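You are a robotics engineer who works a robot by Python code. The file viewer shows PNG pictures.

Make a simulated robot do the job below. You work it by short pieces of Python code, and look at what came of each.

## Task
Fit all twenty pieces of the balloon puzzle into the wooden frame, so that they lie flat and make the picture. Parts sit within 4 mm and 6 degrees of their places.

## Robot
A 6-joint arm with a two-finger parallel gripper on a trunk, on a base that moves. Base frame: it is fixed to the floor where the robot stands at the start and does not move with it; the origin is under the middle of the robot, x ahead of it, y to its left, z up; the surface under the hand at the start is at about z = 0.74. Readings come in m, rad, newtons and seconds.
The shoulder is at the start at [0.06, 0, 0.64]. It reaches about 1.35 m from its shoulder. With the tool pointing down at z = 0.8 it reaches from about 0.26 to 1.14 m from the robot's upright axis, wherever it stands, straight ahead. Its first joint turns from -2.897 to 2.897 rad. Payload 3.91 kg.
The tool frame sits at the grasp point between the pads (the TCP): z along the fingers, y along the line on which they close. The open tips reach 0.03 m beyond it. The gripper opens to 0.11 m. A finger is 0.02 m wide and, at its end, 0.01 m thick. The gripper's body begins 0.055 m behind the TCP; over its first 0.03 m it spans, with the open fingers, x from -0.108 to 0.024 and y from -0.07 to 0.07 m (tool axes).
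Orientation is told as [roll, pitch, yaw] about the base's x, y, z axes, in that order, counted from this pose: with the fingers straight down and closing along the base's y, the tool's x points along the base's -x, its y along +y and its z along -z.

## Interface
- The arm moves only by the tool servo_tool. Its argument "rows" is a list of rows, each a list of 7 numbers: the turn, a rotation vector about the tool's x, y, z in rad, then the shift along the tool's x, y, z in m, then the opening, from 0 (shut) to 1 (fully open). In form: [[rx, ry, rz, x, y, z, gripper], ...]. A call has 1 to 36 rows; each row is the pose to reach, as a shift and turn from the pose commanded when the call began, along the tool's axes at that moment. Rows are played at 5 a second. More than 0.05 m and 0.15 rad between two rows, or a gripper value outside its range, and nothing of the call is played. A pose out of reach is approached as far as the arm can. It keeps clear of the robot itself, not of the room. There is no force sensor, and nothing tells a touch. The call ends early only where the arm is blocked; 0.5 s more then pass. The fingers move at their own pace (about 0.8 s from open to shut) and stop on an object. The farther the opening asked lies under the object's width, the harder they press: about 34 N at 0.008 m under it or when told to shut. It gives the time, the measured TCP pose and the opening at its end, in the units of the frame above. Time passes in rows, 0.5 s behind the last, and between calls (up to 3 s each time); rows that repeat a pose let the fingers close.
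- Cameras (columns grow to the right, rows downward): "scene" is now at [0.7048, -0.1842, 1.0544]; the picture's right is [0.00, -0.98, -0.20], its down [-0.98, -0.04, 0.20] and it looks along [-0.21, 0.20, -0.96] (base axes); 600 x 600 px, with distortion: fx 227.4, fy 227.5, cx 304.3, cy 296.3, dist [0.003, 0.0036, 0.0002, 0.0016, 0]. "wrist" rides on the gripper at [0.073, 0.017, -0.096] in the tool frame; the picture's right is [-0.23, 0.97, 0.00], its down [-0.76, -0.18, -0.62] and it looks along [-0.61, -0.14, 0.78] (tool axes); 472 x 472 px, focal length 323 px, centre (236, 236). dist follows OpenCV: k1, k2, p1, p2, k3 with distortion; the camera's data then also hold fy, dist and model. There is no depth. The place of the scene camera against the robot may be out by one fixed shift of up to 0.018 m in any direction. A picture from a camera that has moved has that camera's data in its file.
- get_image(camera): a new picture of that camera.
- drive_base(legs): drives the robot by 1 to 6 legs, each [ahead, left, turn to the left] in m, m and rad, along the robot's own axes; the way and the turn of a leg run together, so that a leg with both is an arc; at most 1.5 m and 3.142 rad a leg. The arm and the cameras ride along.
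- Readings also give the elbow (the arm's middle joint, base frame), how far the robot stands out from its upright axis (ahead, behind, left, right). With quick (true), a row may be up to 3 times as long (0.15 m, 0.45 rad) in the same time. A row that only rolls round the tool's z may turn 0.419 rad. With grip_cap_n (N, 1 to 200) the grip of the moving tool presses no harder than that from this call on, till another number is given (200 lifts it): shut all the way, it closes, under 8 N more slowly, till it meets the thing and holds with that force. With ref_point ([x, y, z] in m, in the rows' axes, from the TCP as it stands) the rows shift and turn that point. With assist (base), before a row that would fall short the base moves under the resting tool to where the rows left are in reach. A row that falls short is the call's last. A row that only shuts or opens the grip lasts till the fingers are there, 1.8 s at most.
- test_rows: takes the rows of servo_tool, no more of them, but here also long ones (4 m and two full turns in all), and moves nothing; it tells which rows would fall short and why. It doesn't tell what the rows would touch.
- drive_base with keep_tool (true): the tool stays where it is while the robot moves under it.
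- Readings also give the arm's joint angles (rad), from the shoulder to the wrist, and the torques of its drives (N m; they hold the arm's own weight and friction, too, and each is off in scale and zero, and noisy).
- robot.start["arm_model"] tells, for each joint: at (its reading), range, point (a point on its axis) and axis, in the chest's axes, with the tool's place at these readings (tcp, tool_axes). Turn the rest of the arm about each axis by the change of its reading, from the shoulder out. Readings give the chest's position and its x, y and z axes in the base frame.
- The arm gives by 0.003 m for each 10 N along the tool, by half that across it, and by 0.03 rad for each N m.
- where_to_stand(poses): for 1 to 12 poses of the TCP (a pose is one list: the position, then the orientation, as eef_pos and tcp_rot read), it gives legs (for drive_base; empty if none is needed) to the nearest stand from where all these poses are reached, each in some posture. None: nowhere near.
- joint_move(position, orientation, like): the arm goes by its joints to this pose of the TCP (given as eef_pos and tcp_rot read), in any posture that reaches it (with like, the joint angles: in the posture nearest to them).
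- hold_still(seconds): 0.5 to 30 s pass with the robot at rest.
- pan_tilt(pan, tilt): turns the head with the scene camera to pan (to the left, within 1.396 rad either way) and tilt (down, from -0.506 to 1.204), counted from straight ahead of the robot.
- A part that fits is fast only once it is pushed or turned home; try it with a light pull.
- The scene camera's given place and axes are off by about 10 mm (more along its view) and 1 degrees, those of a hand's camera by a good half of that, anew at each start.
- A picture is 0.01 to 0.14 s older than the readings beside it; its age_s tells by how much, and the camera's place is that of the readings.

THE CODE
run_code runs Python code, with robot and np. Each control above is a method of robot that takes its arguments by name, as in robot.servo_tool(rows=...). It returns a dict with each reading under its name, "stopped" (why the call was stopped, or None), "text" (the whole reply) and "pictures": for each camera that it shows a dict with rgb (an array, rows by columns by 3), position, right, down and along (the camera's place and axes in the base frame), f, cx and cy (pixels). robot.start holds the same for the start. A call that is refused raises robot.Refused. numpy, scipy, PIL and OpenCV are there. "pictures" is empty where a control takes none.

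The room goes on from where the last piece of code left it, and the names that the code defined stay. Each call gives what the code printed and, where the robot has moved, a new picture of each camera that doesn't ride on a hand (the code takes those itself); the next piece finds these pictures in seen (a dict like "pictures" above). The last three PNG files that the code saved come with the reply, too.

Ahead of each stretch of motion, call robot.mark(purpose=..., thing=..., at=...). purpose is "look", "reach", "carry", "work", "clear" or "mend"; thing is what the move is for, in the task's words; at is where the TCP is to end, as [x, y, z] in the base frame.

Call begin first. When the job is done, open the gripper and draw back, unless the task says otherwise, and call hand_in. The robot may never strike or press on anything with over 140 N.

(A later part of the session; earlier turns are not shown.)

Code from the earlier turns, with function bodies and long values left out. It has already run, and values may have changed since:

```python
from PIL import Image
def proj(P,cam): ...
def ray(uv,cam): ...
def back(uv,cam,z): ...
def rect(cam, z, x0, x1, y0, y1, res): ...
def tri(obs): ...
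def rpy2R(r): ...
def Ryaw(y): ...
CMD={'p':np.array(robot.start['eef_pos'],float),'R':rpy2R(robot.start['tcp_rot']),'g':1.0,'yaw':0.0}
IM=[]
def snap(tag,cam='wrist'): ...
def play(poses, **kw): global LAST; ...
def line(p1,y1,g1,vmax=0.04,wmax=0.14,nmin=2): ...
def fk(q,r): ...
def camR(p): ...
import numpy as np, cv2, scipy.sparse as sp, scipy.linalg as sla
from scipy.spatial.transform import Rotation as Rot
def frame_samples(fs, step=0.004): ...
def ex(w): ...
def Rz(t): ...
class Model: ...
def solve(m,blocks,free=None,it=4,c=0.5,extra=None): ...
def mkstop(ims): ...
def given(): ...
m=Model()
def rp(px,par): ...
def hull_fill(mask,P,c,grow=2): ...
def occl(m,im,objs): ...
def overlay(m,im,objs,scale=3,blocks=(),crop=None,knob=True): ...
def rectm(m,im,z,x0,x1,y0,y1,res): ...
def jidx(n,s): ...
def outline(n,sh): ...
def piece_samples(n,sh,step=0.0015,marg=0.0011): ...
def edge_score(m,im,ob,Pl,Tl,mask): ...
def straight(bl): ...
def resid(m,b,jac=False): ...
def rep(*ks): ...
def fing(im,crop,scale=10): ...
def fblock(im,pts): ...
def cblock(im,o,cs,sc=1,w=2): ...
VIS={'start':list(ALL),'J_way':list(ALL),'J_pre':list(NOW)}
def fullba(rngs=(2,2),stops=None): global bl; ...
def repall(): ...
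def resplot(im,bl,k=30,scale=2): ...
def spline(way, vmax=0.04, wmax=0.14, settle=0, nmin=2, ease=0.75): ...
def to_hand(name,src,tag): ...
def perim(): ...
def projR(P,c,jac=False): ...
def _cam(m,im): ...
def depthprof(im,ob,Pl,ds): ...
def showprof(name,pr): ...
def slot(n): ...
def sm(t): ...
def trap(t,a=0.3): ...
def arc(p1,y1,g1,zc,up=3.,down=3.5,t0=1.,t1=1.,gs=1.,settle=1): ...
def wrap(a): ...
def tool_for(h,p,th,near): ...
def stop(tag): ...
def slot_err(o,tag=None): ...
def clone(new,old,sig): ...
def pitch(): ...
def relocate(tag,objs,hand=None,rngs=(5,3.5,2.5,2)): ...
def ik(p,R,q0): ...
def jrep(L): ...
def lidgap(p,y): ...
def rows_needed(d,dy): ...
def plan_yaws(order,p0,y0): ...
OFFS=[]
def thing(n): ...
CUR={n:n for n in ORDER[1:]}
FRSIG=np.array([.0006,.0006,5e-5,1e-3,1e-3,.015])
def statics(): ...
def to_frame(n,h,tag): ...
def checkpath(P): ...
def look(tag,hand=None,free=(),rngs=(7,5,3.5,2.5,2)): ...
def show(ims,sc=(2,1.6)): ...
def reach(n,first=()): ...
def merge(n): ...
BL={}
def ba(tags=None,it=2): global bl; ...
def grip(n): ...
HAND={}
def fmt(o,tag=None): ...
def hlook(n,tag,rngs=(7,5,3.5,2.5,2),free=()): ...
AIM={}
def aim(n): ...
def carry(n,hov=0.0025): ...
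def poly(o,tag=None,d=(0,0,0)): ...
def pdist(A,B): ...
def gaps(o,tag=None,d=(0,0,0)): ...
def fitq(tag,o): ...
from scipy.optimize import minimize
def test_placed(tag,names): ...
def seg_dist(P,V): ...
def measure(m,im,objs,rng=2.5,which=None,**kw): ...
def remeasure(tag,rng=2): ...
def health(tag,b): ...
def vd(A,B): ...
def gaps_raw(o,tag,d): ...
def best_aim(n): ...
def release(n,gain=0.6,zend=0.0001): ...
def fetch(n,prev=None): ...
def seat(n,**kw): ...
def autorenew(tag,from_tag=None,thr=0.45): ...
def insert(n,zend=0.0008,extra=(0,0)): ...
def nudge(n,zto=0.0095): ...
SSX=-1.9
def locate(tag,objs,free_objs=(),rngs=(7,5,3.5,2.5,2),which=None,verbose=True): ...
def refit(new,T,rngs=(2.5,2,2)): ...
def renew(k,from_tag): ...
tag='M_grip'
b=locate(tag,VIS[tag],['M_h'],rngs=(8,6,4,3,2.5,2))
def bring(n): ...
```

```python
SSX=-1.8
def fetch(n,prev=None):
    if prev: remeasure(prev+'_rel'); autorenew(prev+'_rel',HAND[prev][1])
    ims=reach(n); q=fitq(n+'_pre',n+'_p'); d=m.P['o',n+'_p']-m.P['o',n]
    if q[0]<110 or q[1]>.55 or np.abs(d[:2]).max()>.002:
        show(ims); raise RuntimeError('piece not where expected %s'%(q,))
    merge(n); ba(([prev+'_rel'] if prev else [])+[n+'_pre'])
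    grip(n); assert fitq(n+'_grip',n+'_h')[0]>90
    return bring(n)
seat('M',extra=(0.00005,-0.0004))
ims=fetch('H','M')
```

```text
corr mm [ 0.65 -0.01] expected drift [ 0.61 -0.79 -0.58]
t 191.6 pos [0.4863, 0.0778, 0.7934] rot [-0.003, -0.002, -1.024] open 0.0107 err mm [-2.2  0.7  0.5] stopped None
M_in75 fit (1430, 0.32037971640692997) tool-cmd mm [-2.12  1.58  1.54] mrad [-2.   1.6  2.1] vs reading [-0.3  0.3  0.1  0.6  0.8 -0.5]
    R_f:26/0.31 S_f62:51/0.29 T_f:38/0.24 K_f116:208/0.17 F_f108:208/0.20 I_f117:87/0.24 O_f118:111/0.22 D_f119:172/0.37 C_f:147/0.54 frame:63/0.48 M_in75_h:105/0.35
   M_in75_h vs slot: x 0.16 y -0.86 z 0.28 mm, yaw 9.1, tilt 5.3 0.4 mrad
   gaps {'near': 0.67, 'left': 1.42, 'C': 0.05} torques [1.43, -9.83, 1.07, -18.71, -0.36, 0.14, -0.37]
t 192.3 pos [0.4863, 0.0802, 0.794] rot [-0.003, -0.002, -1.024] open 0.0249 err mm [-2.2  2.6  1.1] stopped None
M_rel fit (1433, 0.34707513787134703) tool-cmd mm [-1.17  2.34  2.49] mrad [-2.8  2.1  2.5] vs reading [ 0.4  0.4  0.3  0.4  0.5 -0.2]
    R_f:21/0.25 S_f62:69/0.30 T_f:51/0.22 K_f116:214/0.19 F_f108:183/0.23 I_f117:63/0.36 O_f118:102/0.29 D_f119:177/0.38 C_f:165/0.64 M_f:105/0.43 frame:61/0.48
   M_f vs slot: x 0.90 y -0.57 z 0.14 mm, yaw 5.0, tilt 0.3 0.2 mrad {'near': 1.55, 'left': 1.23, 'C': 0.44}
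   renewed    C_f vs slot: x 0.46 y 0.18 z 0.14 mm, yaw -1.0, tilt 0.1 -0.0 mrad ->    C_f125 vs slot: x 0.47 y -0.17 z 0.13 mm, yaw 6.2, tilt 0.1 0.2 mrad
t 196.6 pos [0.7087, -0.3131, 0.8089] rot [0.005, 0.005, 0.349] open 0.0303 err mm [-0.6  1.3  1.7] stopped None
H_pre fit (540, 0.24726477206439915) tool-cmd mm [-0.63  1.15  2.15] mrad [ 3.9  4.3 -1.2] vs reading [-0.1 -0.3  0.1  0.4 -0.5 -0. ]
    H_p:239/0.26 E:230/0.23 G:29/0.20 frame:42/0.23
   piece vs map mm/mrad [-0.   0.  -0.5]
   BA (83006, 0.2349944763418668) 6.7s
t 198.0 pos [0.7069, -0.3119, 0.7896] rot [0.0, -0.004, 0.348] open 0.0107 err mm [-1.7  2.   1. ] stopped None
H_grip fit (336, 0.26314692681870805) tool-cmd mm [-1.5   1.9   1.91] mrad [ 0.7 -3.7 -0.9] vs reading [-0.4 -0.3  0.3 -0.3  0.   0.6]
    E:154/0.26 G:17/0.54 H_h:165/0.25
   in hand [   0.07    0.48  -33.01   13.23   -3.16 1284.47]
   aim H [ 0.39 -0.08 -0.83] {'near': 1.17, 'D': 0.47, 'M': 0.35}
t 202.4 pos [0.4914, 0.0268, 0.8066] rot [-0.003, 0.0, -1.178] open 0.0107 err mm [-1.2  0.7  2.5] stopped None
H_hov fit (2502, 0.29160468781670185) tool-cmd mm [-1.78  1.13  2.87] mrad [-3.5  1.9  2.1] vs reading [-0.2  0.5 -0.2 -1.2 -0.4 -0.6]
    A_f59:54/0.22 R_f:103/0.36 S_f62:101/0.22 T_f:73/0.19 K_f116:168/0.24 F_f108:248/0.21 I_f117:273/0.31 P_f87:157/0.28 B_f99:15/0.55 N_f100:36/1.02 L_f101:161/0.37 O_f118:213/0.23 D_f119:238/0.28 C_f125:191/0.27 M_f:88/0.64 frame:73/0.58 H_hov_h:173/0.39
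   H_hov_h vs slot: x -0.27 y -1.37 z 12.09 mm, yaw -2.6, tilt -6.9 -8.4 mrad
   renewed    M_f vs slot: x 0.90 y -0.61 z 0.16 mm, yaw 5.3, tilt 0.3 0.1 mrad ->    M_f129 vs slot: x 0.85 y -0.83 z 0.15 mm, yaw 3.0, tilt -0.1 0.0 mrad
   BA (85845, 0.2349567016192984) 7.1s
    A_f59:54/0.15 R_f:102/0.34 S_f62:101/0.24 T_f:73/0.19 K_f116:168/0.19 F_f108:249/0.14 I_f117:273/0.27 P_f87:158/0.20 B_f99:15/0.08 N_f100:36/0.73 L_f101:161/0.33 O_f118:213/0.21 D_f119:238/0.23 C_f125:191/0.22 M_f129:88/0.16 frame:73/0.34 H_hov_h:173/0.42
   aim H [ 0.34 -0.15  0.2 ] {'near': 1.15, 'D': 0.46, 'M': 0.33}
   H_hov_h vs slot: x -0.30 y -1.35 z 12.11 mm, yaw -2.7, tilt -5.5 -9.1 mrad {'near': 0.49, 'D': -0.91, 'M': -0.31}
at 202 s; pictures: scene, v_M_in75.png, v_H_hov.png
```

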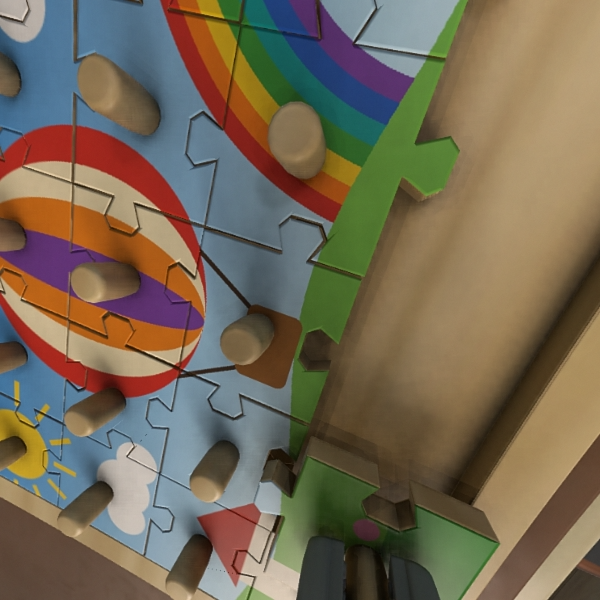

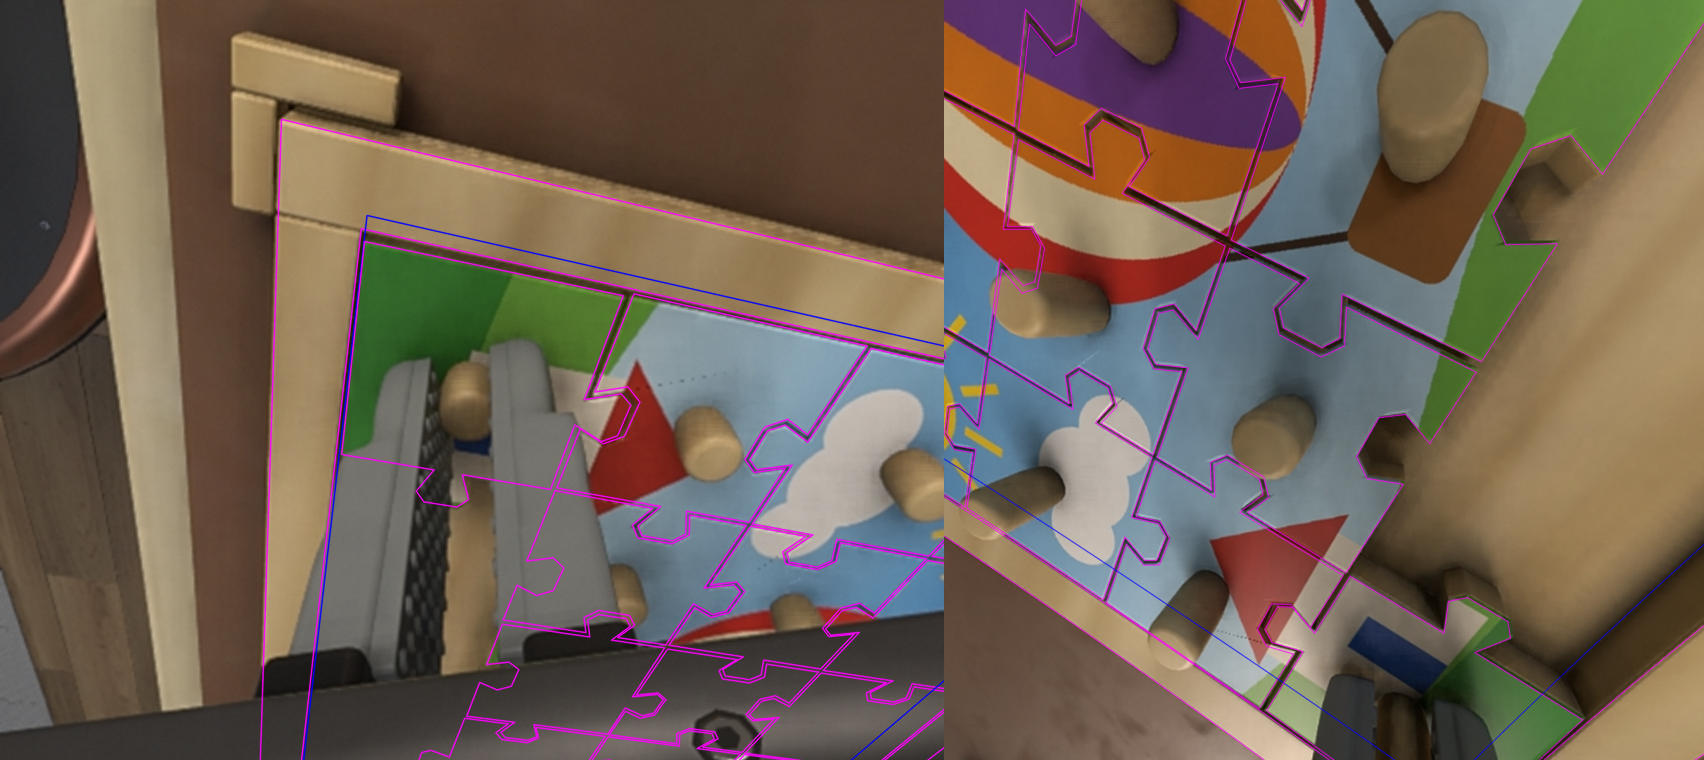

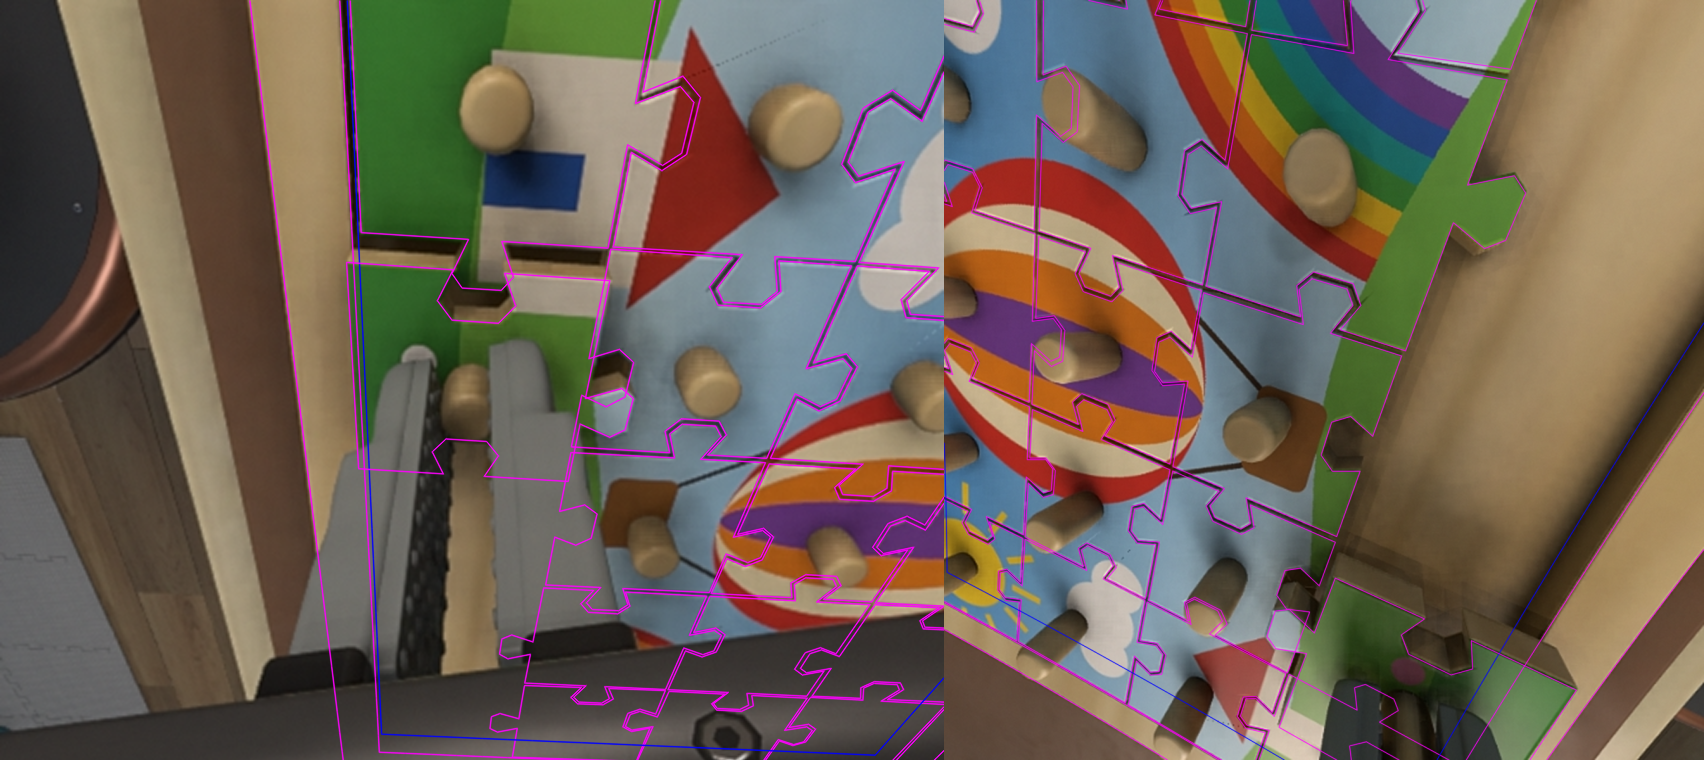

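```python
def best_aim(n,pull=0.3):
    m.obj['tmp']=dict(n=n,shape='sh'); s,th=slot(n); m.add(('o','tmp'),[*s,0,0,th],1)
    U=np.array([1e-3,1e-3,1e-3/.03])
    def f(d):
        g=np.array(list(gaps_raw('tmp',None,d*U).values())); return np.log(np.exp(-g*8).sum())/8+pull*(d[0]**2+d[1]**2+1.5*d[2]**2)
    d=minimize(f,np.zeros(3),method='Nelder-Mead',options=dict(xatol=.02,fatol=.002,initial_simplex=np.vstack([np.zeros(3),np.eye(3)*.3]))).x
    AIM[n]=tuple(d*U); print('   aim',n,np.round(d*U*1e3,2),gaps('tmp',None,d*U))
for k in 'CDM': print(fmt(CUR[k]),gaps(CUR[k]))
best_aim('H'); SSX=-1.4
ims=nudge('H',zto=0.0089)
```

```text
C_f125 vs slot: x 0.46 y -0.22 z 0.17 mm, yaw 6.3, tilt 0.1 0.3 mrad {'left': 0.85, 'K': 0.89, 'D': 0.51, 'M': 0.72}
   D_f119 vs slot: x 0.17 y 0.37 z 0.16 mm, yaw -2.6, tilt -0.0 0.1 mrad {'F': 0.95, 'O': 0.68, 'C': 0.51}
   M_f129 vs slot: x 0.82 y -0.79 z 0.16 mm, yaw 3.5, tilt -0.1 0.0 mrad {'near': 1.55, 'left': 1.49, 'C': 0.72}
   aim H [ 0.49 -0.19  1.68] {'near': 1.26, 'D': 0.51, 'M': 0.46}
   nudge mm [ 0.6   0.55 -2.43]
t 203.1 pos [0.4912, 0.0279, 0.804] rot [-0.003, 0.0, -1.178] open 0.0107 err mm [-2.   1.3  2.3] stopped None
H_nud80 fit (2337, 0.2523723535627237) tool-cmd mm [-1.78  1.33  2.68] mrad [-3.8  2.4  0. ] vs reading [-0.2  0.1  0.2 -0.7 -0.1 -0.5]
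    A_f59:47/0.15 R_f:90/0.28 S_f62:92/0.27 T_f:70/0.18 K_f116:167/0.23 F_f108:246/0.19 I_f117:258/0.30 P_f87:135/0.24 N_f100:32/0.79 L_f101:158/0.33 O_f118:211/0.21 D_f119:220/0.23 C_f125:187/0.23 M_f129:65/0.22 frame:62/0.48 H_nud80_h:169/0.44
   H_nud80_h vs slot: x 0.35 y -0.63 z 9.50 mm, yaw -1.6, tilt -4.5 -13.8 mrad
   gaps {'near': 1.16, 'D': 0.08, 'M': 0.54}
at 203 s; pictures: scene
```

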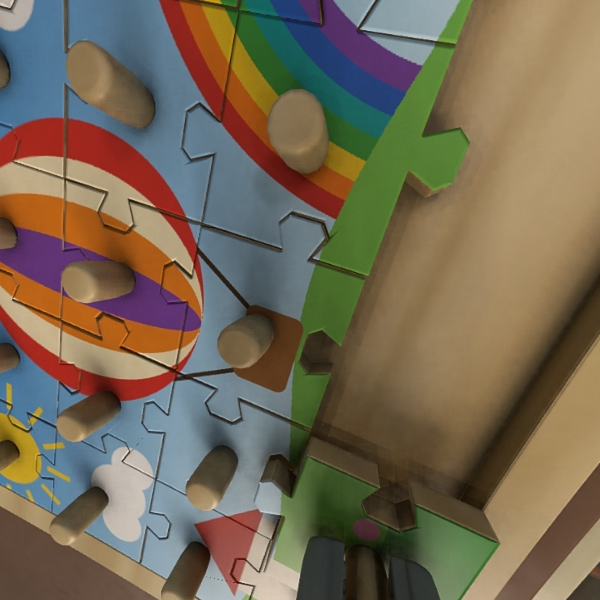

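```python
SSX=-1.5
seat('H',extra=(0,0.0004))
ims=fetch('E','H')
```

```text
corr mm [-0.11  0.22] expected drift [ 0.2   0.58 -0.59]
t 204.2 pos [0.4921, 0.0272, 0.7948] rot [-0.003, 0.0, -1.178] open 0.0107 err mm [-1.   0.3  1.2] stopped None
H_in81 fit (1927, 0.308412531850309) tool-cmd mm [-1.3   1.34  2.14] mrad [-3.4  2.5 -1.4] vs reading [-0.2  0.5  0.4 -0.6 -0.1 -0.4]
    A_f59:21/0.29 R_f:53/0.60 S_f62:50/0.32 T_f:42/0.33 K_f116:152/0.26 F_f108:236/0.22 I_f117:221/0.30 P_f87:94/0.26 L_f101:126/0.18 O_f118:217/0.24 D_f119:208/0.91 C_f125:166/0.26 M_f129:37/0.28 frame:27/0.37 H_in81_h:135/0.37
   H_in81_h vs slot: x 0.76 y -0.36 z 0.84 mm, yaw -5.2, tilt 0.9 -11.8 mrad
   gaps {'near': 1.44, 'D': 0.18, 'M': 0.58} torques [1.62, -10.79, 0.6, -19.17, -0.14, 0.02, -0.32]
t 204.8 pos [0.4923, 0.0291, 0.7958] rot [-0.005, 0.0, -1.178] open 0.0247 err mm [-0.6  2.1  2.5] stopped None
H_rel fit (1911, 0.2888057206273586) tool-cmd mm [-1.88  1.68  2.09] mrad [-3.6  3.5 -1.4] vs reading [-0.6 -0.2 -0.1  0.2 -0.4 -1. ]
    A_f59:20/0.12 R_f:52/0.45 S_f62:48/0.21 T_f:36/0.19 K_f116:148/0.24 F_f108:235/0.16 I_f117:194/0.26 P_f87:93/0.20 L_f101:125/0.21 O_f118:173/0.19 D_f119:244/0.91 C_f125:166/0.28 M_f129:80/0.56 H_f:133/0.35 frame:23/0.54
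   H_f vs slot: x 0.61 y -0.15 z 0.18 mm, yaw 0.9, tilt 0.2 0.2 mrad {'near': 1.39, 'D': 0.5, 'M': 0.54}
   renewed    D_f119 vs slot: x 0.17 y 0.37 z 0.16 mm, yaw -2.6, tilt -0.0 0.1 mrad ->    D_f133 vs slot: x 0.40 y 0.03 z 0.15 mm, yaw 2.3, tilt 0.1 0.1 mrad
   renewed    M_f129 vs slot: x 0.82 y -0.79 z 0.16 mm, yaw 3.5, tilt -0.1 0.0 mrad ->    M_f134 vs slot: x 0.77 y -0.54 z 0.17 mm, yaw -2.5, tilt -0.1 0.1 mrad
t 208.7 pos [0.7781, -0.1935, 0.8098] rot [0.002, 0.006, -0.086] open 0.03 err mm [-0.5  2.4  2.6] stopped None
E_pre fit (435, 0.21295126256514813) tool-cmd mm [-1.19  2.03  2.01] mrad [2.6 2.9 2.8] vs reading [-0.3 -0.3 -0.2  0.6  0.3  0.9]
    E_p:229/0.17 G:76/0.18 frame:32/0.50
   piece vs map mm/mrad [ 0.2 -0.6  0.5]
   BA (92446, 0.234012238648009) 8.7s
t 210.2 pos [0.7766, -0.1926, 0.7895] rot [0.002, 0.007, -0.086] open 0.0107 err mm [-1.8  3.5  0.9] stopped None
E_grip fit (259, 0.17821627311767652) tool-cmd mm [-1.67  2.57  2.23] mrad [2.8 5.2 1.5] vs reading [-0.2 -0.5  0.3 -0.1  0.  -0.1]
    G:63/0.18 E_h:196/0.17
   in hand [   0.06    0.4   -33.27    2.35   -5.16 1151.3 ]
   aim E [ 0.48  0.02 -2.62] {'near': 1.24, 'O': 0.92, 'H': 0.87}
t 214.0 pos [0.4962, -0.0246, 0.8054] rot [0.0, -0.002, -1.048] open 0.0107 err mm [-1.9  1.2  1. ] stopped None
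E_hov fit (2742, 0.23128644379868304) tool-cmd mm [-2.25  2.06  1.57] mrad [-0.1 -1.2  2.8] vs reading [-0.7  0.5 -0.1  0.4  0.1  0.2]
    J_f88:59/0.13 A_f59:138/0.18 R_f:110/0.15 S_f62:88/0.20 T_f:60/0.20 K_f116:117/0.26 F_f108:173/0.15 I_f117:257/0.22 P_f87:237/0.19 B_f99:107/0.25 N_f100:115/0.75 L_f101:217/0.25 O_f118:258/0.23 D_f133:253/0.19 C_f125:80/0.20 H_f:108/0.42 frame:60/0.61 E_hov_h:189/0.33
   E_hov_h vs slot: x -0.44 y -0.35 z 10.70 mm, yaw -4.3, tilt -3.5 -4.5 mrad
   renewed    N_f100 vs slot: x 0.58 y 0.12 z 0.11 mm, yaw 16.9, tilt 0.1 0.2 mrad ->    N_f138 vs slot: x 0.35 y 0.43 z 0.14 mm, yaw 3.9, tilt -0.1 -0.0 mrad
   renewed    H_f vs slot: x 0.65 y -0.14 z 0.17 mm, yaw 1.0, tilt 0.2 0.1 mrad ->    H_f139 vs slot: x 0.53 y -0.20 z 0.16 mm, yaw 0.0, tilt -0.0 0.0 mrad
   BA (95460, 0.2333900781285476) 8.2s
    J_f88:59/0.14 A_f59:138/0.15 R_f:110/0.17 S_f62:88/0.20 T_f:60/0.21 K_f116:117/0.24 F_f108:173/0.15 I_f117:257/0.22 P_f87:243/0.20 B_f99:107/0.24 N_f138:120/0.22 L_f101:217/0.24 O_f118:258/0.24 D_f133:254/0.22 C_f125:80/0.16 H_f139:109/0.22 frame:60/0.66 E_hov_h:189/0.24
   aim E [ 0.43 -0.03 -0.92] {'near': 1.23, 'O': 0.9, 'H': 0.93}
   E_hov_h vs slot: x -0.45 y -0.40 z 10.72 mm, yaw -3.8, tilt -4.9 -5.3 mrad {'near': 0.33, 'O': 0.19, 'H': 0.1}
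at 214 s; pictures: scene, v_H_in81.png, v_E_hov.png
```

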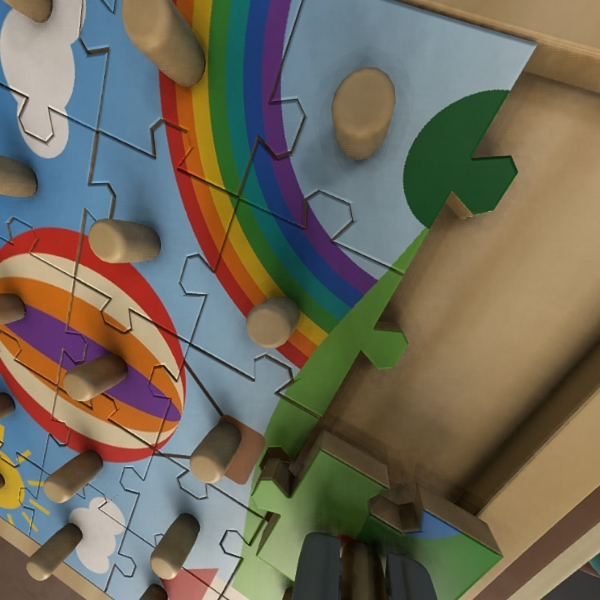

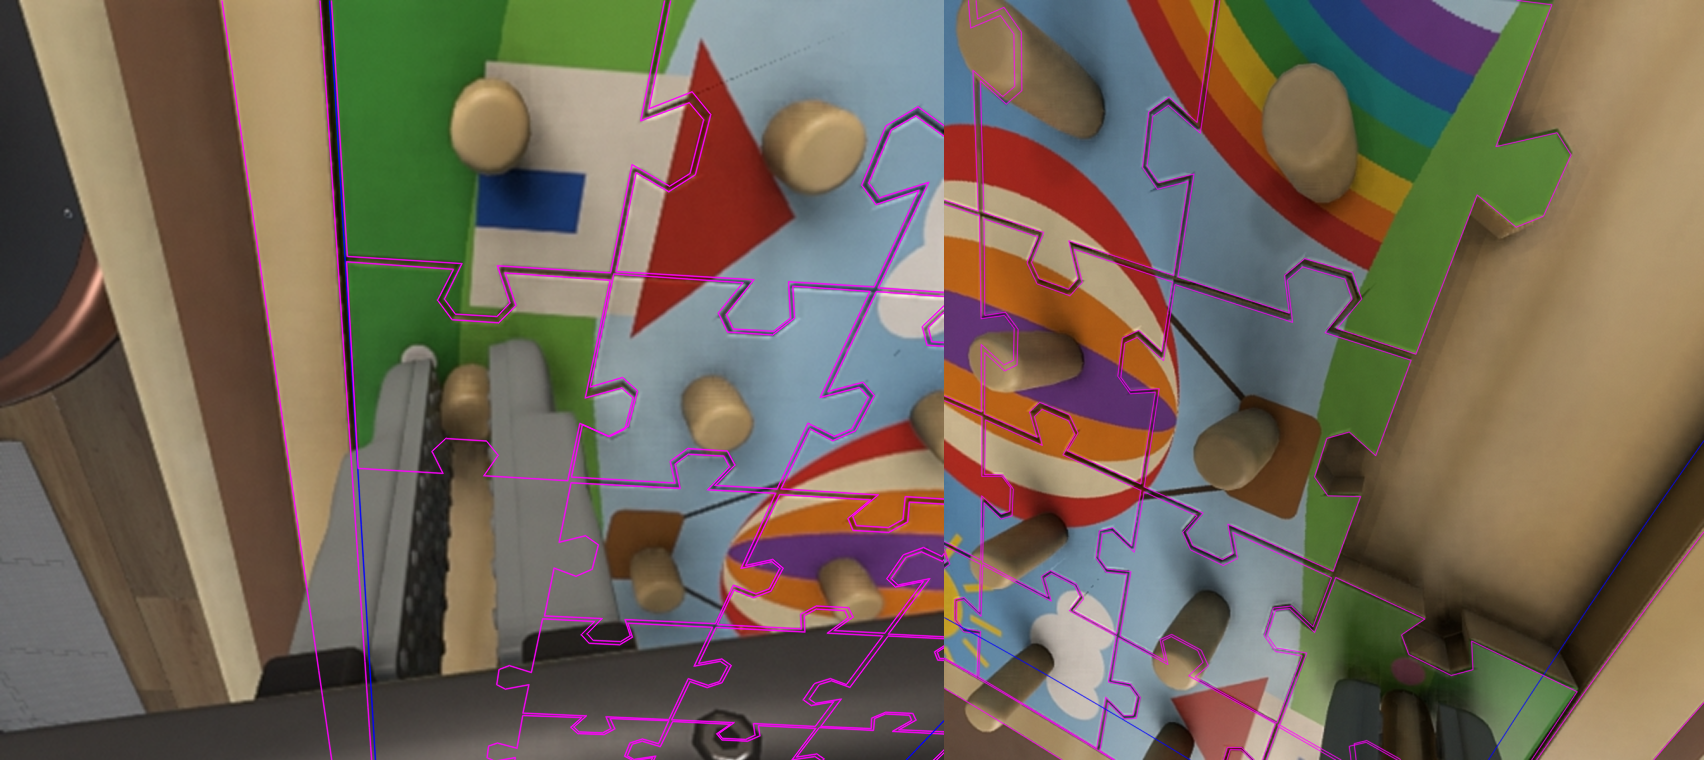

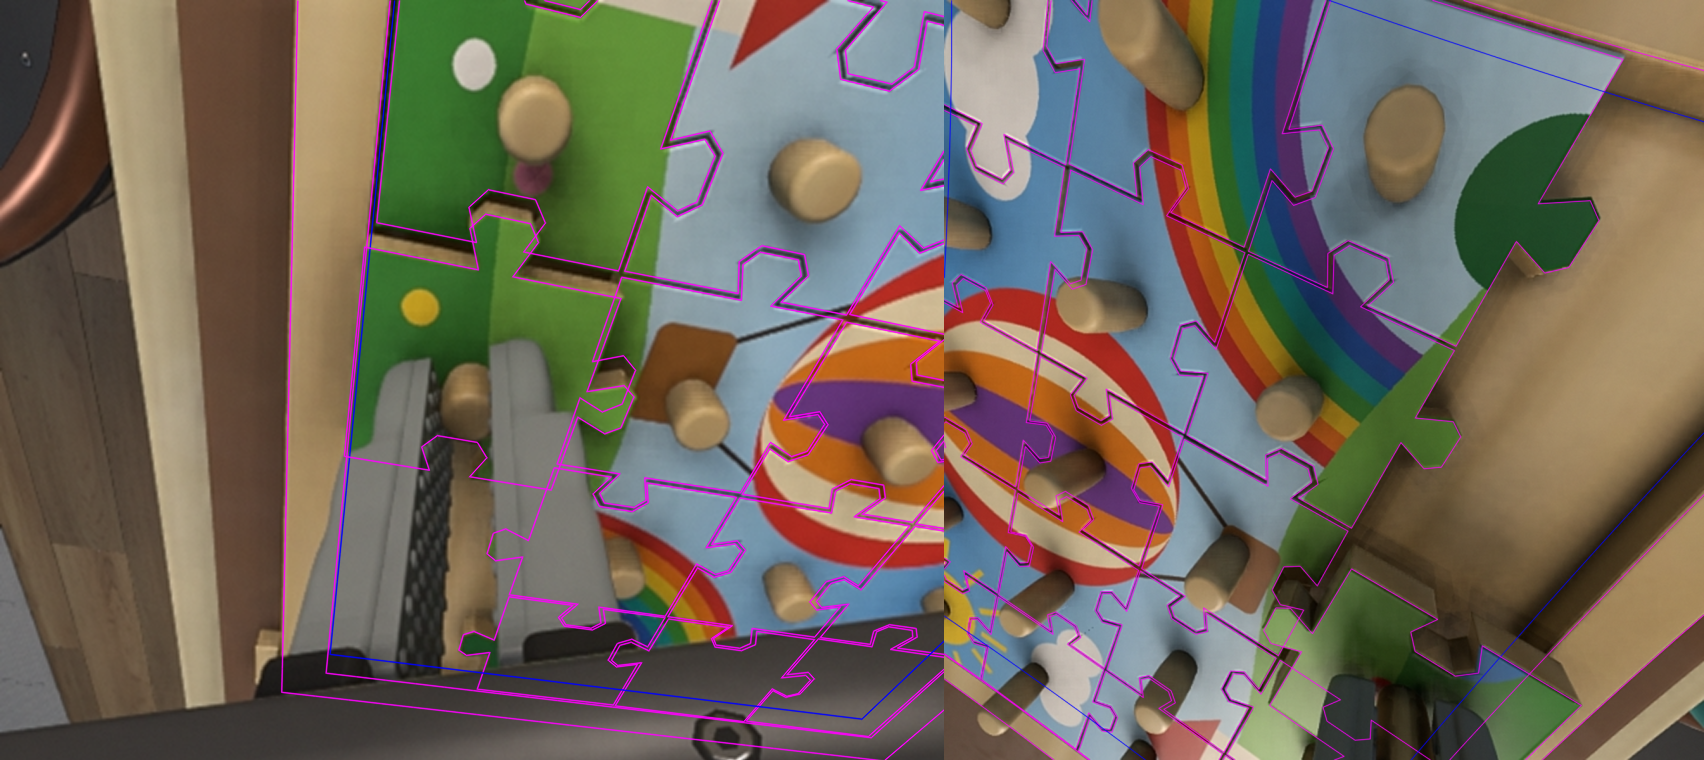

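```python
SSX=-1.55
seat('E')
def gi(tag,cam): return [i for i in IM if i.get('stop')==tag and i['cam']==cam][0]
L=[gi('I_pre','scene'),gi('I_grip','scene'),gi('L_pre','scene'),gi('I_pre','wrist'),gi('H_pre','wrist'),gi('L_pre','wrist')]
Image.fromarray(np.vstack([np.hstack([cv2.resize(i['rgb'],(600,600)) for i in L[k:k+3]]) for k in(0,3)])).save('tray.png')
```

```text
corr mm [0.31 0.38] expected drift [0.51 0.06 0.07]
t 215.3 pos [0.4968, -0.0248, 0.795] rot [0.0, -0.002, -1.048] open 0.0107 err mm [-1.6  0.6  0.6] stopped None
E_in86 fit (2075, 0.2663004986188058) tool-cmd mm [-2.2   1.37  1.92] mrad [-0.3 -1.1  1.1] vs reading [-0.5  0.6  0.7  0.8  0.2 -0.1]
    J_f88:32/0.17 A_f59:66/0.23 R_f:56/0.32 S_f62:49/0.21 K_f116:54/0.26 F_f108:153/0.18 I_f117:234/0.26 P_f87:220/0.22 B_f99:95/0.34 N_f138:114/0.21 L_f101:183/0.21 O_f118:231/0.46 D_f133:213/0.16 C_f125:38/0.19 H_f139:64/0.49 frame:27/0.65 E_in86_h:155/0.28
   E_in86_h vs slot: x -0.12 y -0.45 z 1.11 mm, yaw -7.9, tilt 3.7 -8.7 mrad
   gaps {'near': 0.48, 'O': 0.15, 'H': 0.44} torques [1.8, -10.68, -0.13, -18.99, -0.1, 0.09, -0.23]
t 215.9 pos [0.4973, -0.0231, 0.7947] rot [0.0, -0.002, -1.048] open 0.0239 err mm [-1.4  2.   0.9] stopped None
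E_rel fit (2123, 0.27785980190581067) tool-cmd mm [-2.06  1.63  1.69] mrad [-0.1 -0.2  1. ] vs reading [-0.6  0.1  0.3  0.4  0.7 -0.6]
    J_f88:27/0.20 A_f59:70/0.22 R_f:54/0.23 S_f62:48/0.23 K_f116:50/0.25 F_f108:154/0.19 I_f117:238/0.22 P_f87:191/0.21 B_f99:93/0.30 N_f138:128/0.21 L_f101:207/0.30 O_f118:261/0.91 D_f133:210/0.24 C_f125:39/0.28 H_f139:103/0.22 E_f:147/0.37 frame:22/0.43
   E_f vs slot: x 0.14 y -0.76 z 0.18 mm, yaw -1.3, tilt 0.1 0.0 mrad {'near': 0.94, 'O': 0.11, 'H': 0.39}
at 216 s; pictures: scene, v_E_in86.png, tray.png
```

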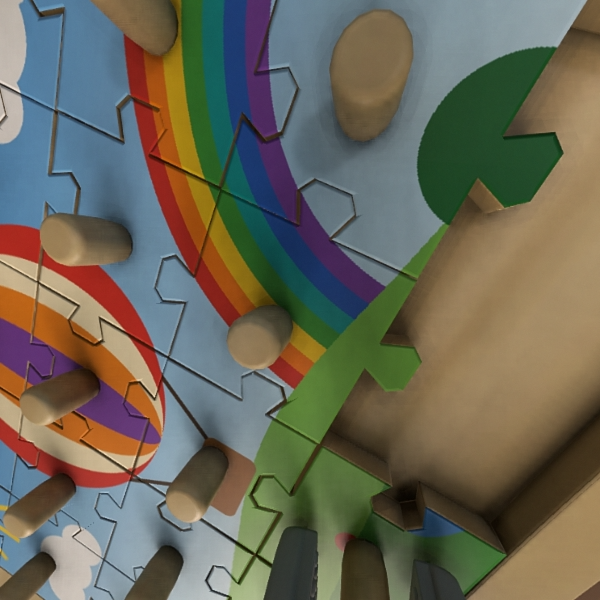

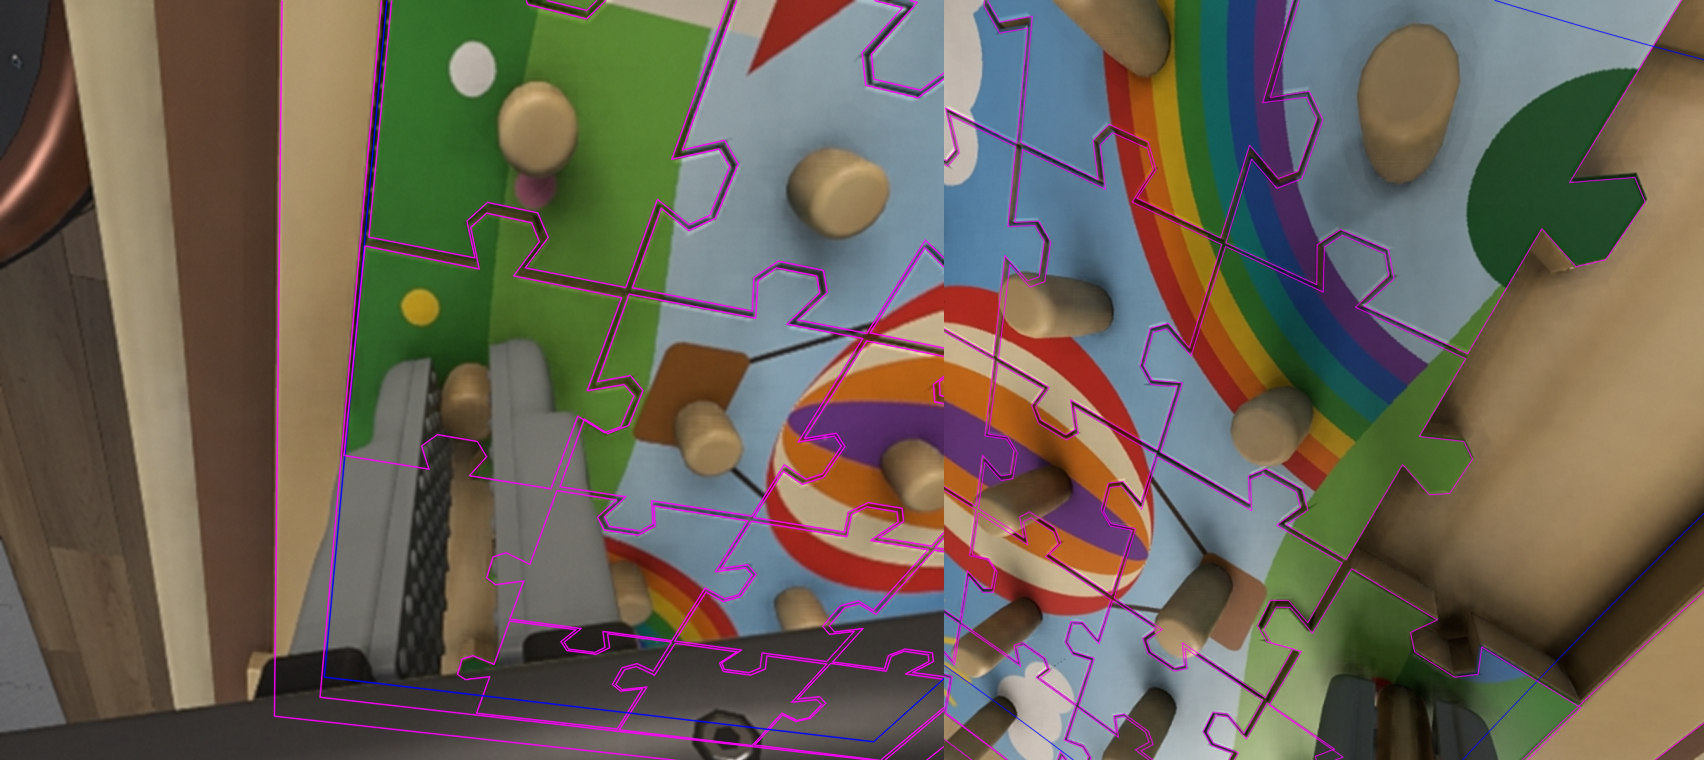

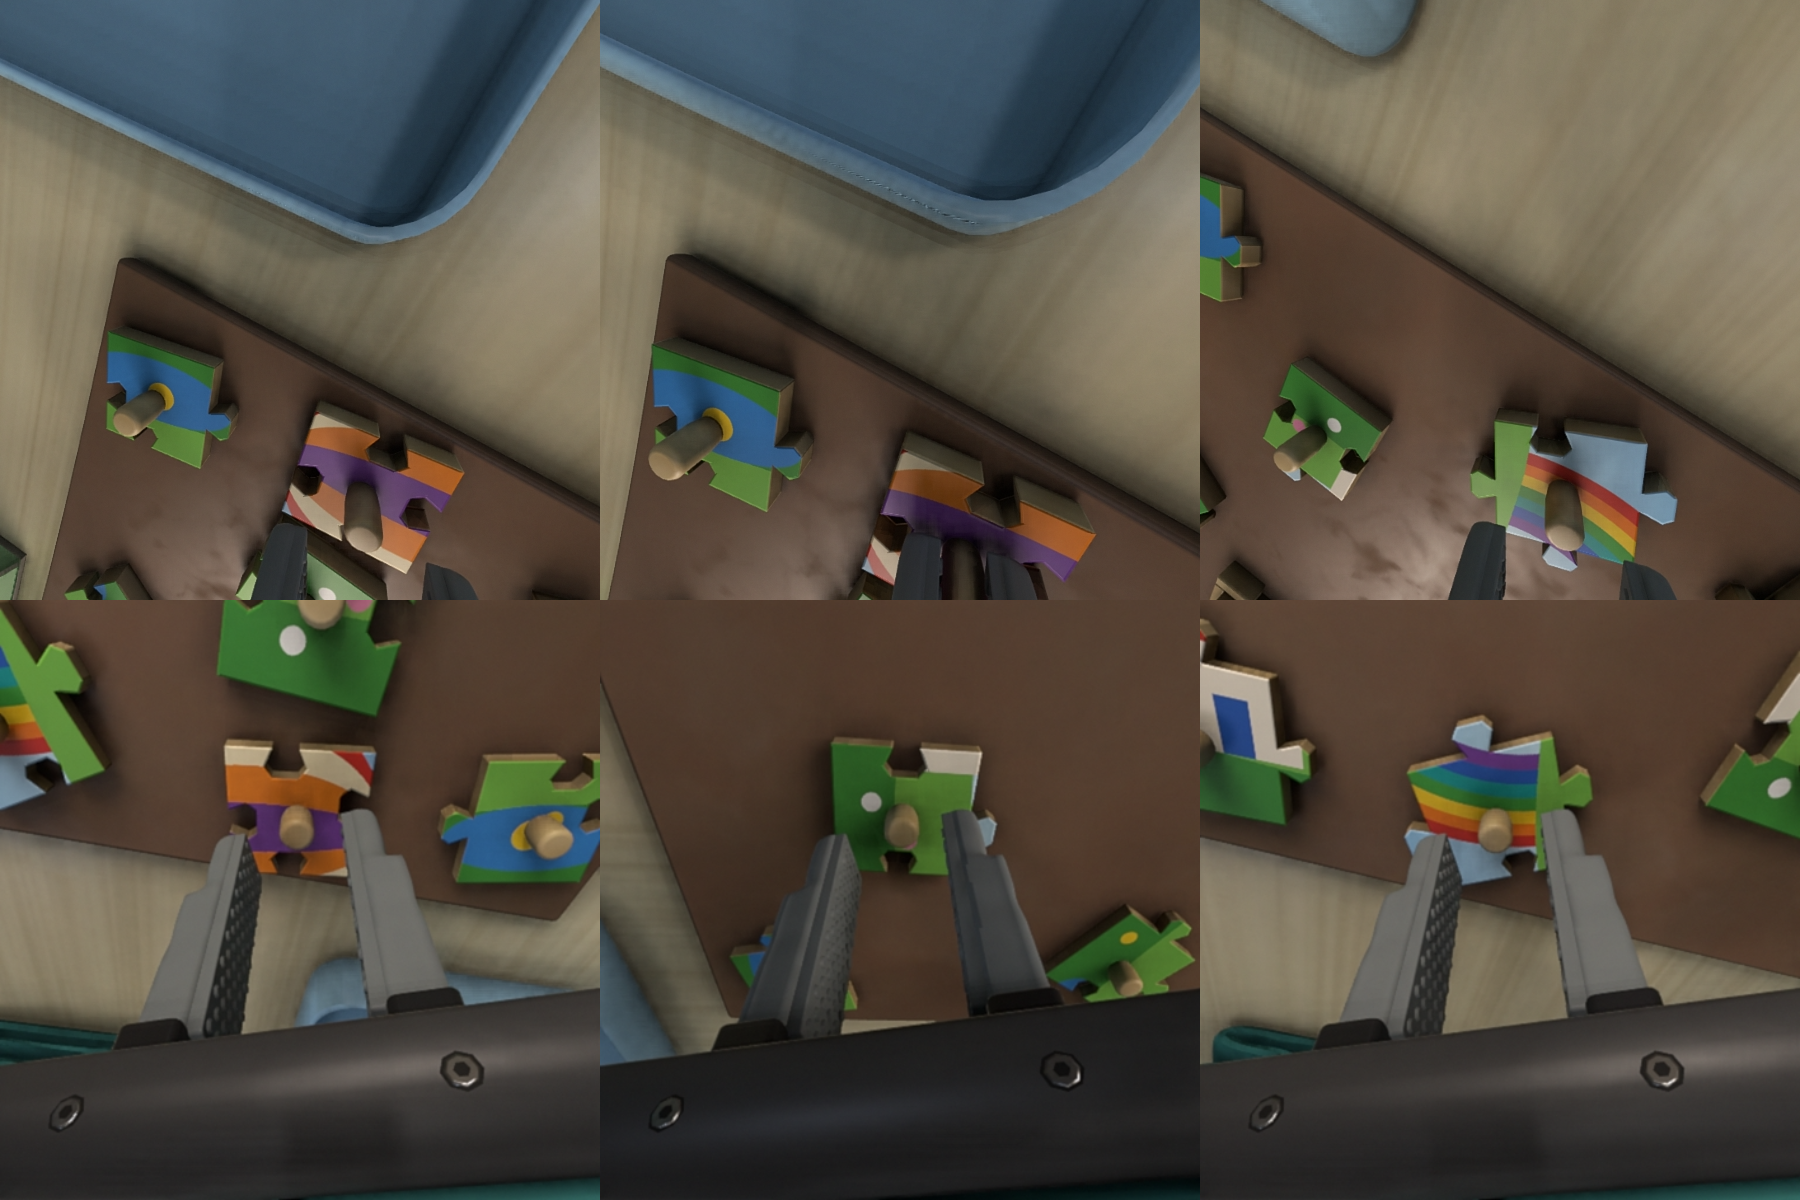

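```python
OFF=np.array([-2.0,1.9,1.9])*1e-3
ims=fetch('G','E')
```

```text
renewed    O_f118 vs slot: x 0.44 y 0.07 z 0.15 mm, yaw 5.3, tilt -0.1 -0.4 mrad ->    O_f142 vs slot: x 0.36 y -0.21 z 0.15 mm, yaw 9.2, tilt -0.0 -0.1 mrad
t 220.5 pos [0.81, -0.353, 0.806] rot [0.004, 0.003, 0.349] open 0.0284 err mm [-1.7  3.6 -0.9] stopped None
G_pre fit (230, 0.21515221867036705) tool-cmd mm [-1.42  2.89  0.03] mrad [ 4.1  2.3 -1.3] vs reading [ 0.   0.   0.1  0.1 -0.2 -0. ]
    G_p:230/0.22
   piece vs map mm/mrad [-0.4 -0.2  1.2]
   BA (99885, 0.23354777805628962) 9.1s
t 222.0 pos [0.8091, -0.3544, 0.7887] rot [-0.002, 0.004, 0.348] open 0.0104 err mm [-2.2  2.8  0.1] stopped None
G_grip fit (173, 0.19648755092623502) tool-cmd mm [-1.79  2.86  0.46] mrad [-2.3  1.5 -1.8] vs reading [0. 0. 0. 0. 0. 0.]
    G_h:173/0.20
   in hand [  -0.02    0.39  -32.03    5.98   -3.03 1532.86]
   aim G [ 0.19 -0.33  2.63] {'near': 0.95, 'L': 0.73, 'E': 0.8}
t 226.9 pos [0.5015, -0.0756, 0.8031] rot [0.003, 0.0, -1.431] open 0.0104 err mm [-1.8  2.   0.3] stopped None
G_hov fit (1994, 0.26527220289898945) tool-cmd mm [-0.53  2.4   0.88] mrad [ 0.2 -2.6 -2.1] vs reading [0.3 0.5 0.1 0.  0.6 0.2]
    J_f88:61/0.13 A_f59:101/0.15 R_f:109/0.30 S_f62:34/0.15 I_f117:138/0.36 P_f87:224/0.18 B_f99:180/0.25 N_f138:195/0.27 L_f101:225/0.27 O_f142:146/0.24 E_f:38/0.46 frame:107/0.20 G_hov_h:161/0.42
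   G_hov_h vs slot: x 1.34 y 0.03 z 9.98 mm, yaw -0.3, tilt -1.1 -7.6 mrad
   BA (102055, 0.2331848576975458) 8.7s
    J_f88:61/0.18 A_f59:102/0.14 R_f:109/0.29 S_f62:35/0.13 I_f117:138/0.36 P_f87:224/0.17 B_f99:180/0.23 N_f138:195/0.26 L_f101:225/0.26 O_f142:146/0.18 E_f:38/0.26 frame:107/0.25 G_hov_h:162/0.34
   aim G [ 0.21 -0.34  2.26] {'near': 0.99, 'L': 0.72, 'E': 0.82}
   G_hov_h vs slot: x 1.31 y 0.04 z 9.95 mm, yaw 0.3, tilt -0.4 -4.9 mrad {'near': 2.15, 'L': 0.1, 'E': -0.21}
at 227 s; pictures: scene, v_G_hov.png
```

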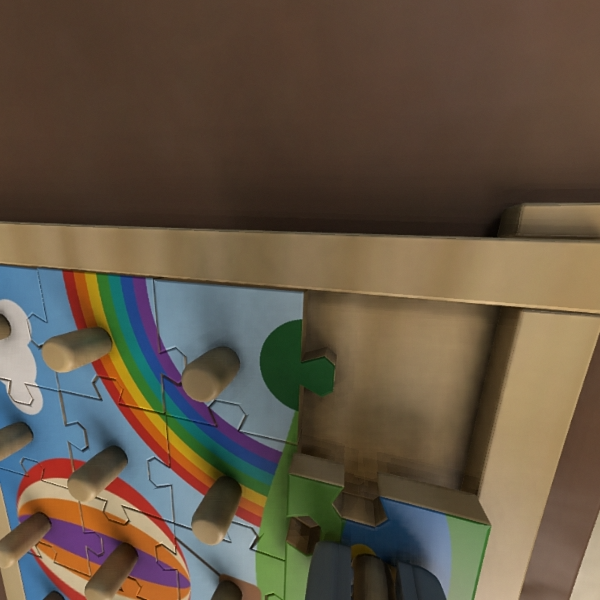

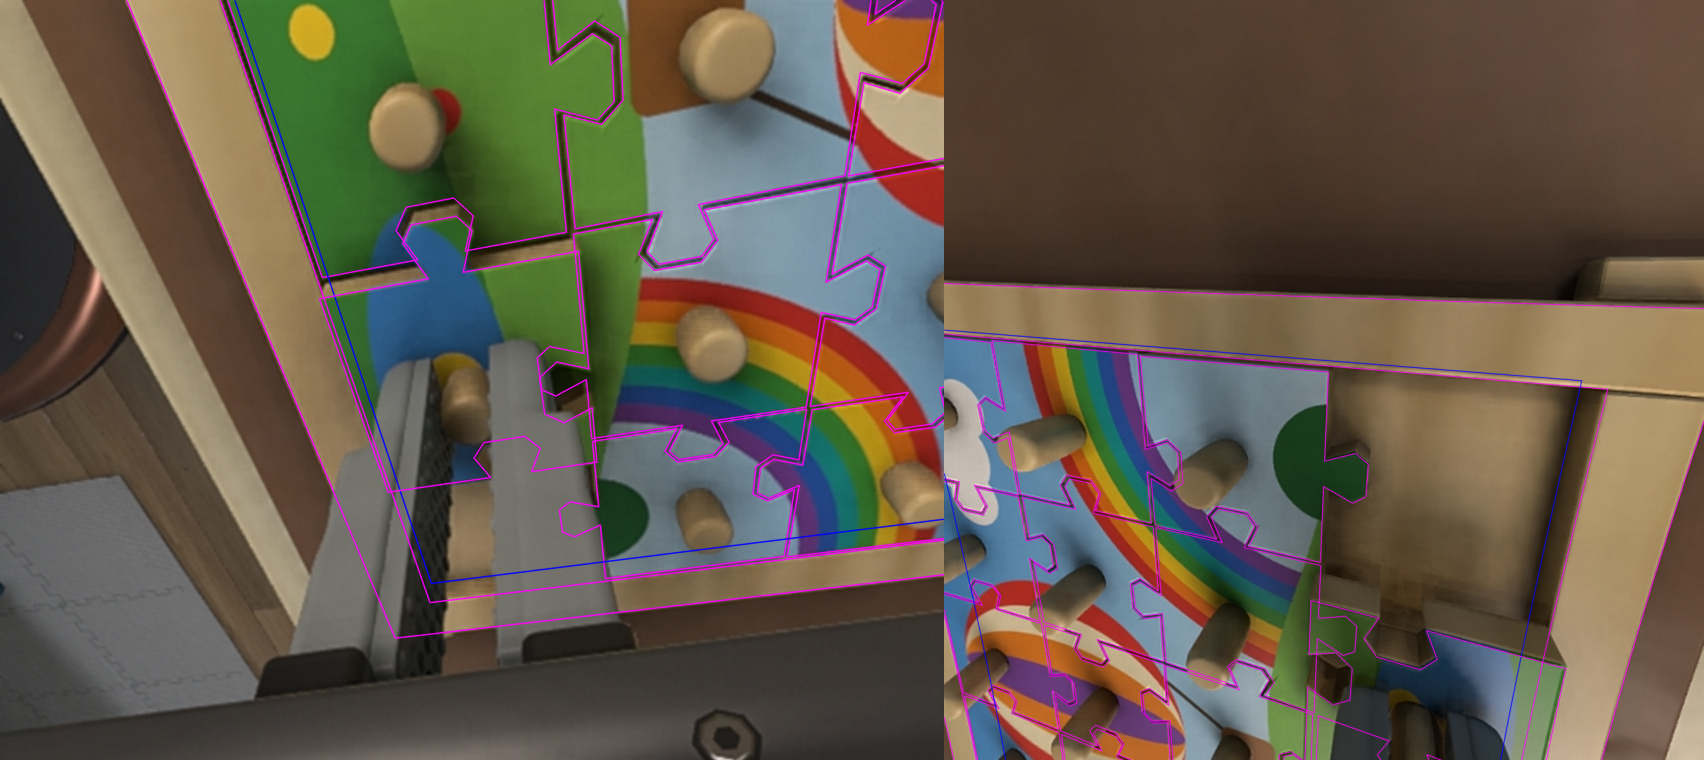

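```python
SSX=-1.25
seat('G',extra=(0,0.0001))
OFF=np.array([-1.6,2.0,1.6])*1e-3
ims=fetch('Q','G')
```

```text
corr mm [-0.58 -0.15] expected drift [-0.48 -0.25  0.46]
t 228.2 pos [0.5029, -0.0751, 0.7946] rot [0.003, 0.001, -1.431] open 0.0104 err mm [0.2 2.7 1.4] stopped None
G_in91 fit (1751, 0.27923538856040836) tool-cmd mm [-1.71  2.47  2.71] mrad [ 0.7 -2.8 -3.2] vs reading [-0.4  0.2  0.7  0.3 -0.2 -0.4]
    J_f88:21/0.10 A_f59:60/0.15 R_f:79/0.37 S_f62:28/0.34 I_f117:109/0.29 P_f87:217/0.17 B_f99:164/0.19 N_f138:194/0.24 L_f101:252/0.28 O_f142:130/0.20 E_f:35/0.76 frame:75/0.17 G_in91_h:131/0.29
   G_in91_h vs slot: x -0.40 y 0.15 z 1.96 mm, yaw -3.0, tilt 5.5 -2.2 mrad
   gaps {'near': 0.32, 'L': 0.55, 'E': 0.24} torques [2.57, -10.72, 0.29, -18.44, -0.29, 0.27, -0.21]
t 229.0 pos [0.5015, -0.0751, 0.7927] rot [0.003, 0.001, -1.431] open 0.0245 err mm [-1.6  2.8  0.9] stopped None
G_rel fit (1610, 0.2661515239193864) tool-cmd mm [-1.39  2.28  1.48] mrad [ 0.6 -2.2 -2.9] vs reading [-0.4  0.2 -0.1 -0.   0.3 -0.1]
    A_f59:53/0.12 R_f:56/0.51 S_f62:16/0.25 I_f117:100/0.26 P_f87:213/0.16 B_f99:149/0.17 N_f138:177/0.26 L_f101:227/0.25 O_f142:114/0.17 E_f:74/1.08 G_f:126/0.24 frame:63/0.18
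   G_f vs slot: x 0.20 y -0.21 z 0.17 mm, yaw 0.3, tilt 0.3 0.2 mrad {'near': 1.03, 'L': 0.79, 'E': 0.74}
   renewed    E_f vs slot: x 0.19 y -0.76 z 0.17 mm, yaw -1.3, tilt 0.1 -0.1 mrad ->    E_f148 vs slot: x 0.06 y -0.40 z 0.16 mm, yaw -5.4, tilt 0.0 -0.0 mrad
t 232.7 pos [0.5583, 0.3059, 0.8085] rot [-0.006, 0.003, -0.261] open 0.0295 err mm [-0.7  2.6  1.3] stopped None
Q_pre fit (272, 0.265607785015893) tool-cmd mm [-0.57  2.61  2.41] mrad [-4.   1.4  1.4] vs reading [ 0.2 -0.3  0.3 -0.2 -0.7  0.1]
    Q_p:187/0.16 T_f:18/0.46 K_f116:22/0.80
   piece vs map mm/mrad [-0.  -0.5 -0.6]
   BA (105687, 0.23309267761875693) 8.6s
t 234.2 pos [0.557, 0.3044, 0.79] rot [-0.001, 0.004, -0.258] open 0.0109 err mm [-1.5  1.6  1.4] stopped None
Q_grip fit (124, 0.2693897375060049) tool-cmd mm [-0.83  0.99  2.36] mrad [0.1 3.6 2.7] vs reading [ 0.  -0.3  0.5 -0.2 -0.  -0. ]
    Q_h:110/0.22
   in hand [   0.1     0.13  -32.94  -14.5    -1.78 1987.92]
   aim Q [0.32 0.11 3.56] {'near': 1.07, 'right': 0.8, 'N': 0.74, 'G': 0.93}
t 238.7 pos [0.5078, -0.1271, 0.8067] rot [-0.002, 0.0, -1.884] open 0.0109 err mm [-0.8  1.9  2.7] stopped None
Q_hov fit (1102, 0.3059000639457691) tool-cmd mm [-1.45  0.71  3.07] mrad [-0.1  2.  -3.2] vs reading [-0.  -0.7 -0.3 -0.1  0.1  0.5]
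    J_f88:36/0.35 P_f87:43/0.15 B_f99:151/0.24 N_f138:169/0.25 L_f101:95/0.25 E_f148:17/0.18 G_f:65/0.32 frame:97/0.29 Q_hov_h:135/0.27
   Q_hov_h vs slot: x -0.14 y -1.22 z 12.11 mm, yaw 1.6, tilt 15.7 -11.5 mrad
   BA (106912, 0.23309743079105277) 9.3s
    J_f88:36/0.19 P_f87:43/0.14 B_f99:151/0.19 N_f138:169/0.25 L_f101:95/0.24 E_f148:17/0.16 G_f:68/0.24 frame:97/0.13 Q_hov_h:131/0.24
   aim Q [0.3  0.14 3.83] {'near': 1.03, 'right': 0.83, 'N': 0.77, 'G': 0.93}
   Q_hov_h vs slot: x -0.11 y -1.19 z 12.14 mm, yaw 1.6, tilt 16.2 -11.2 mrad {'near': 0.57, 'right': -0.36, 'N': -0.63, 'G': 0.14}
at 239 s; pictures: scene, v_G_in91.png, v_Q_hov.png
```

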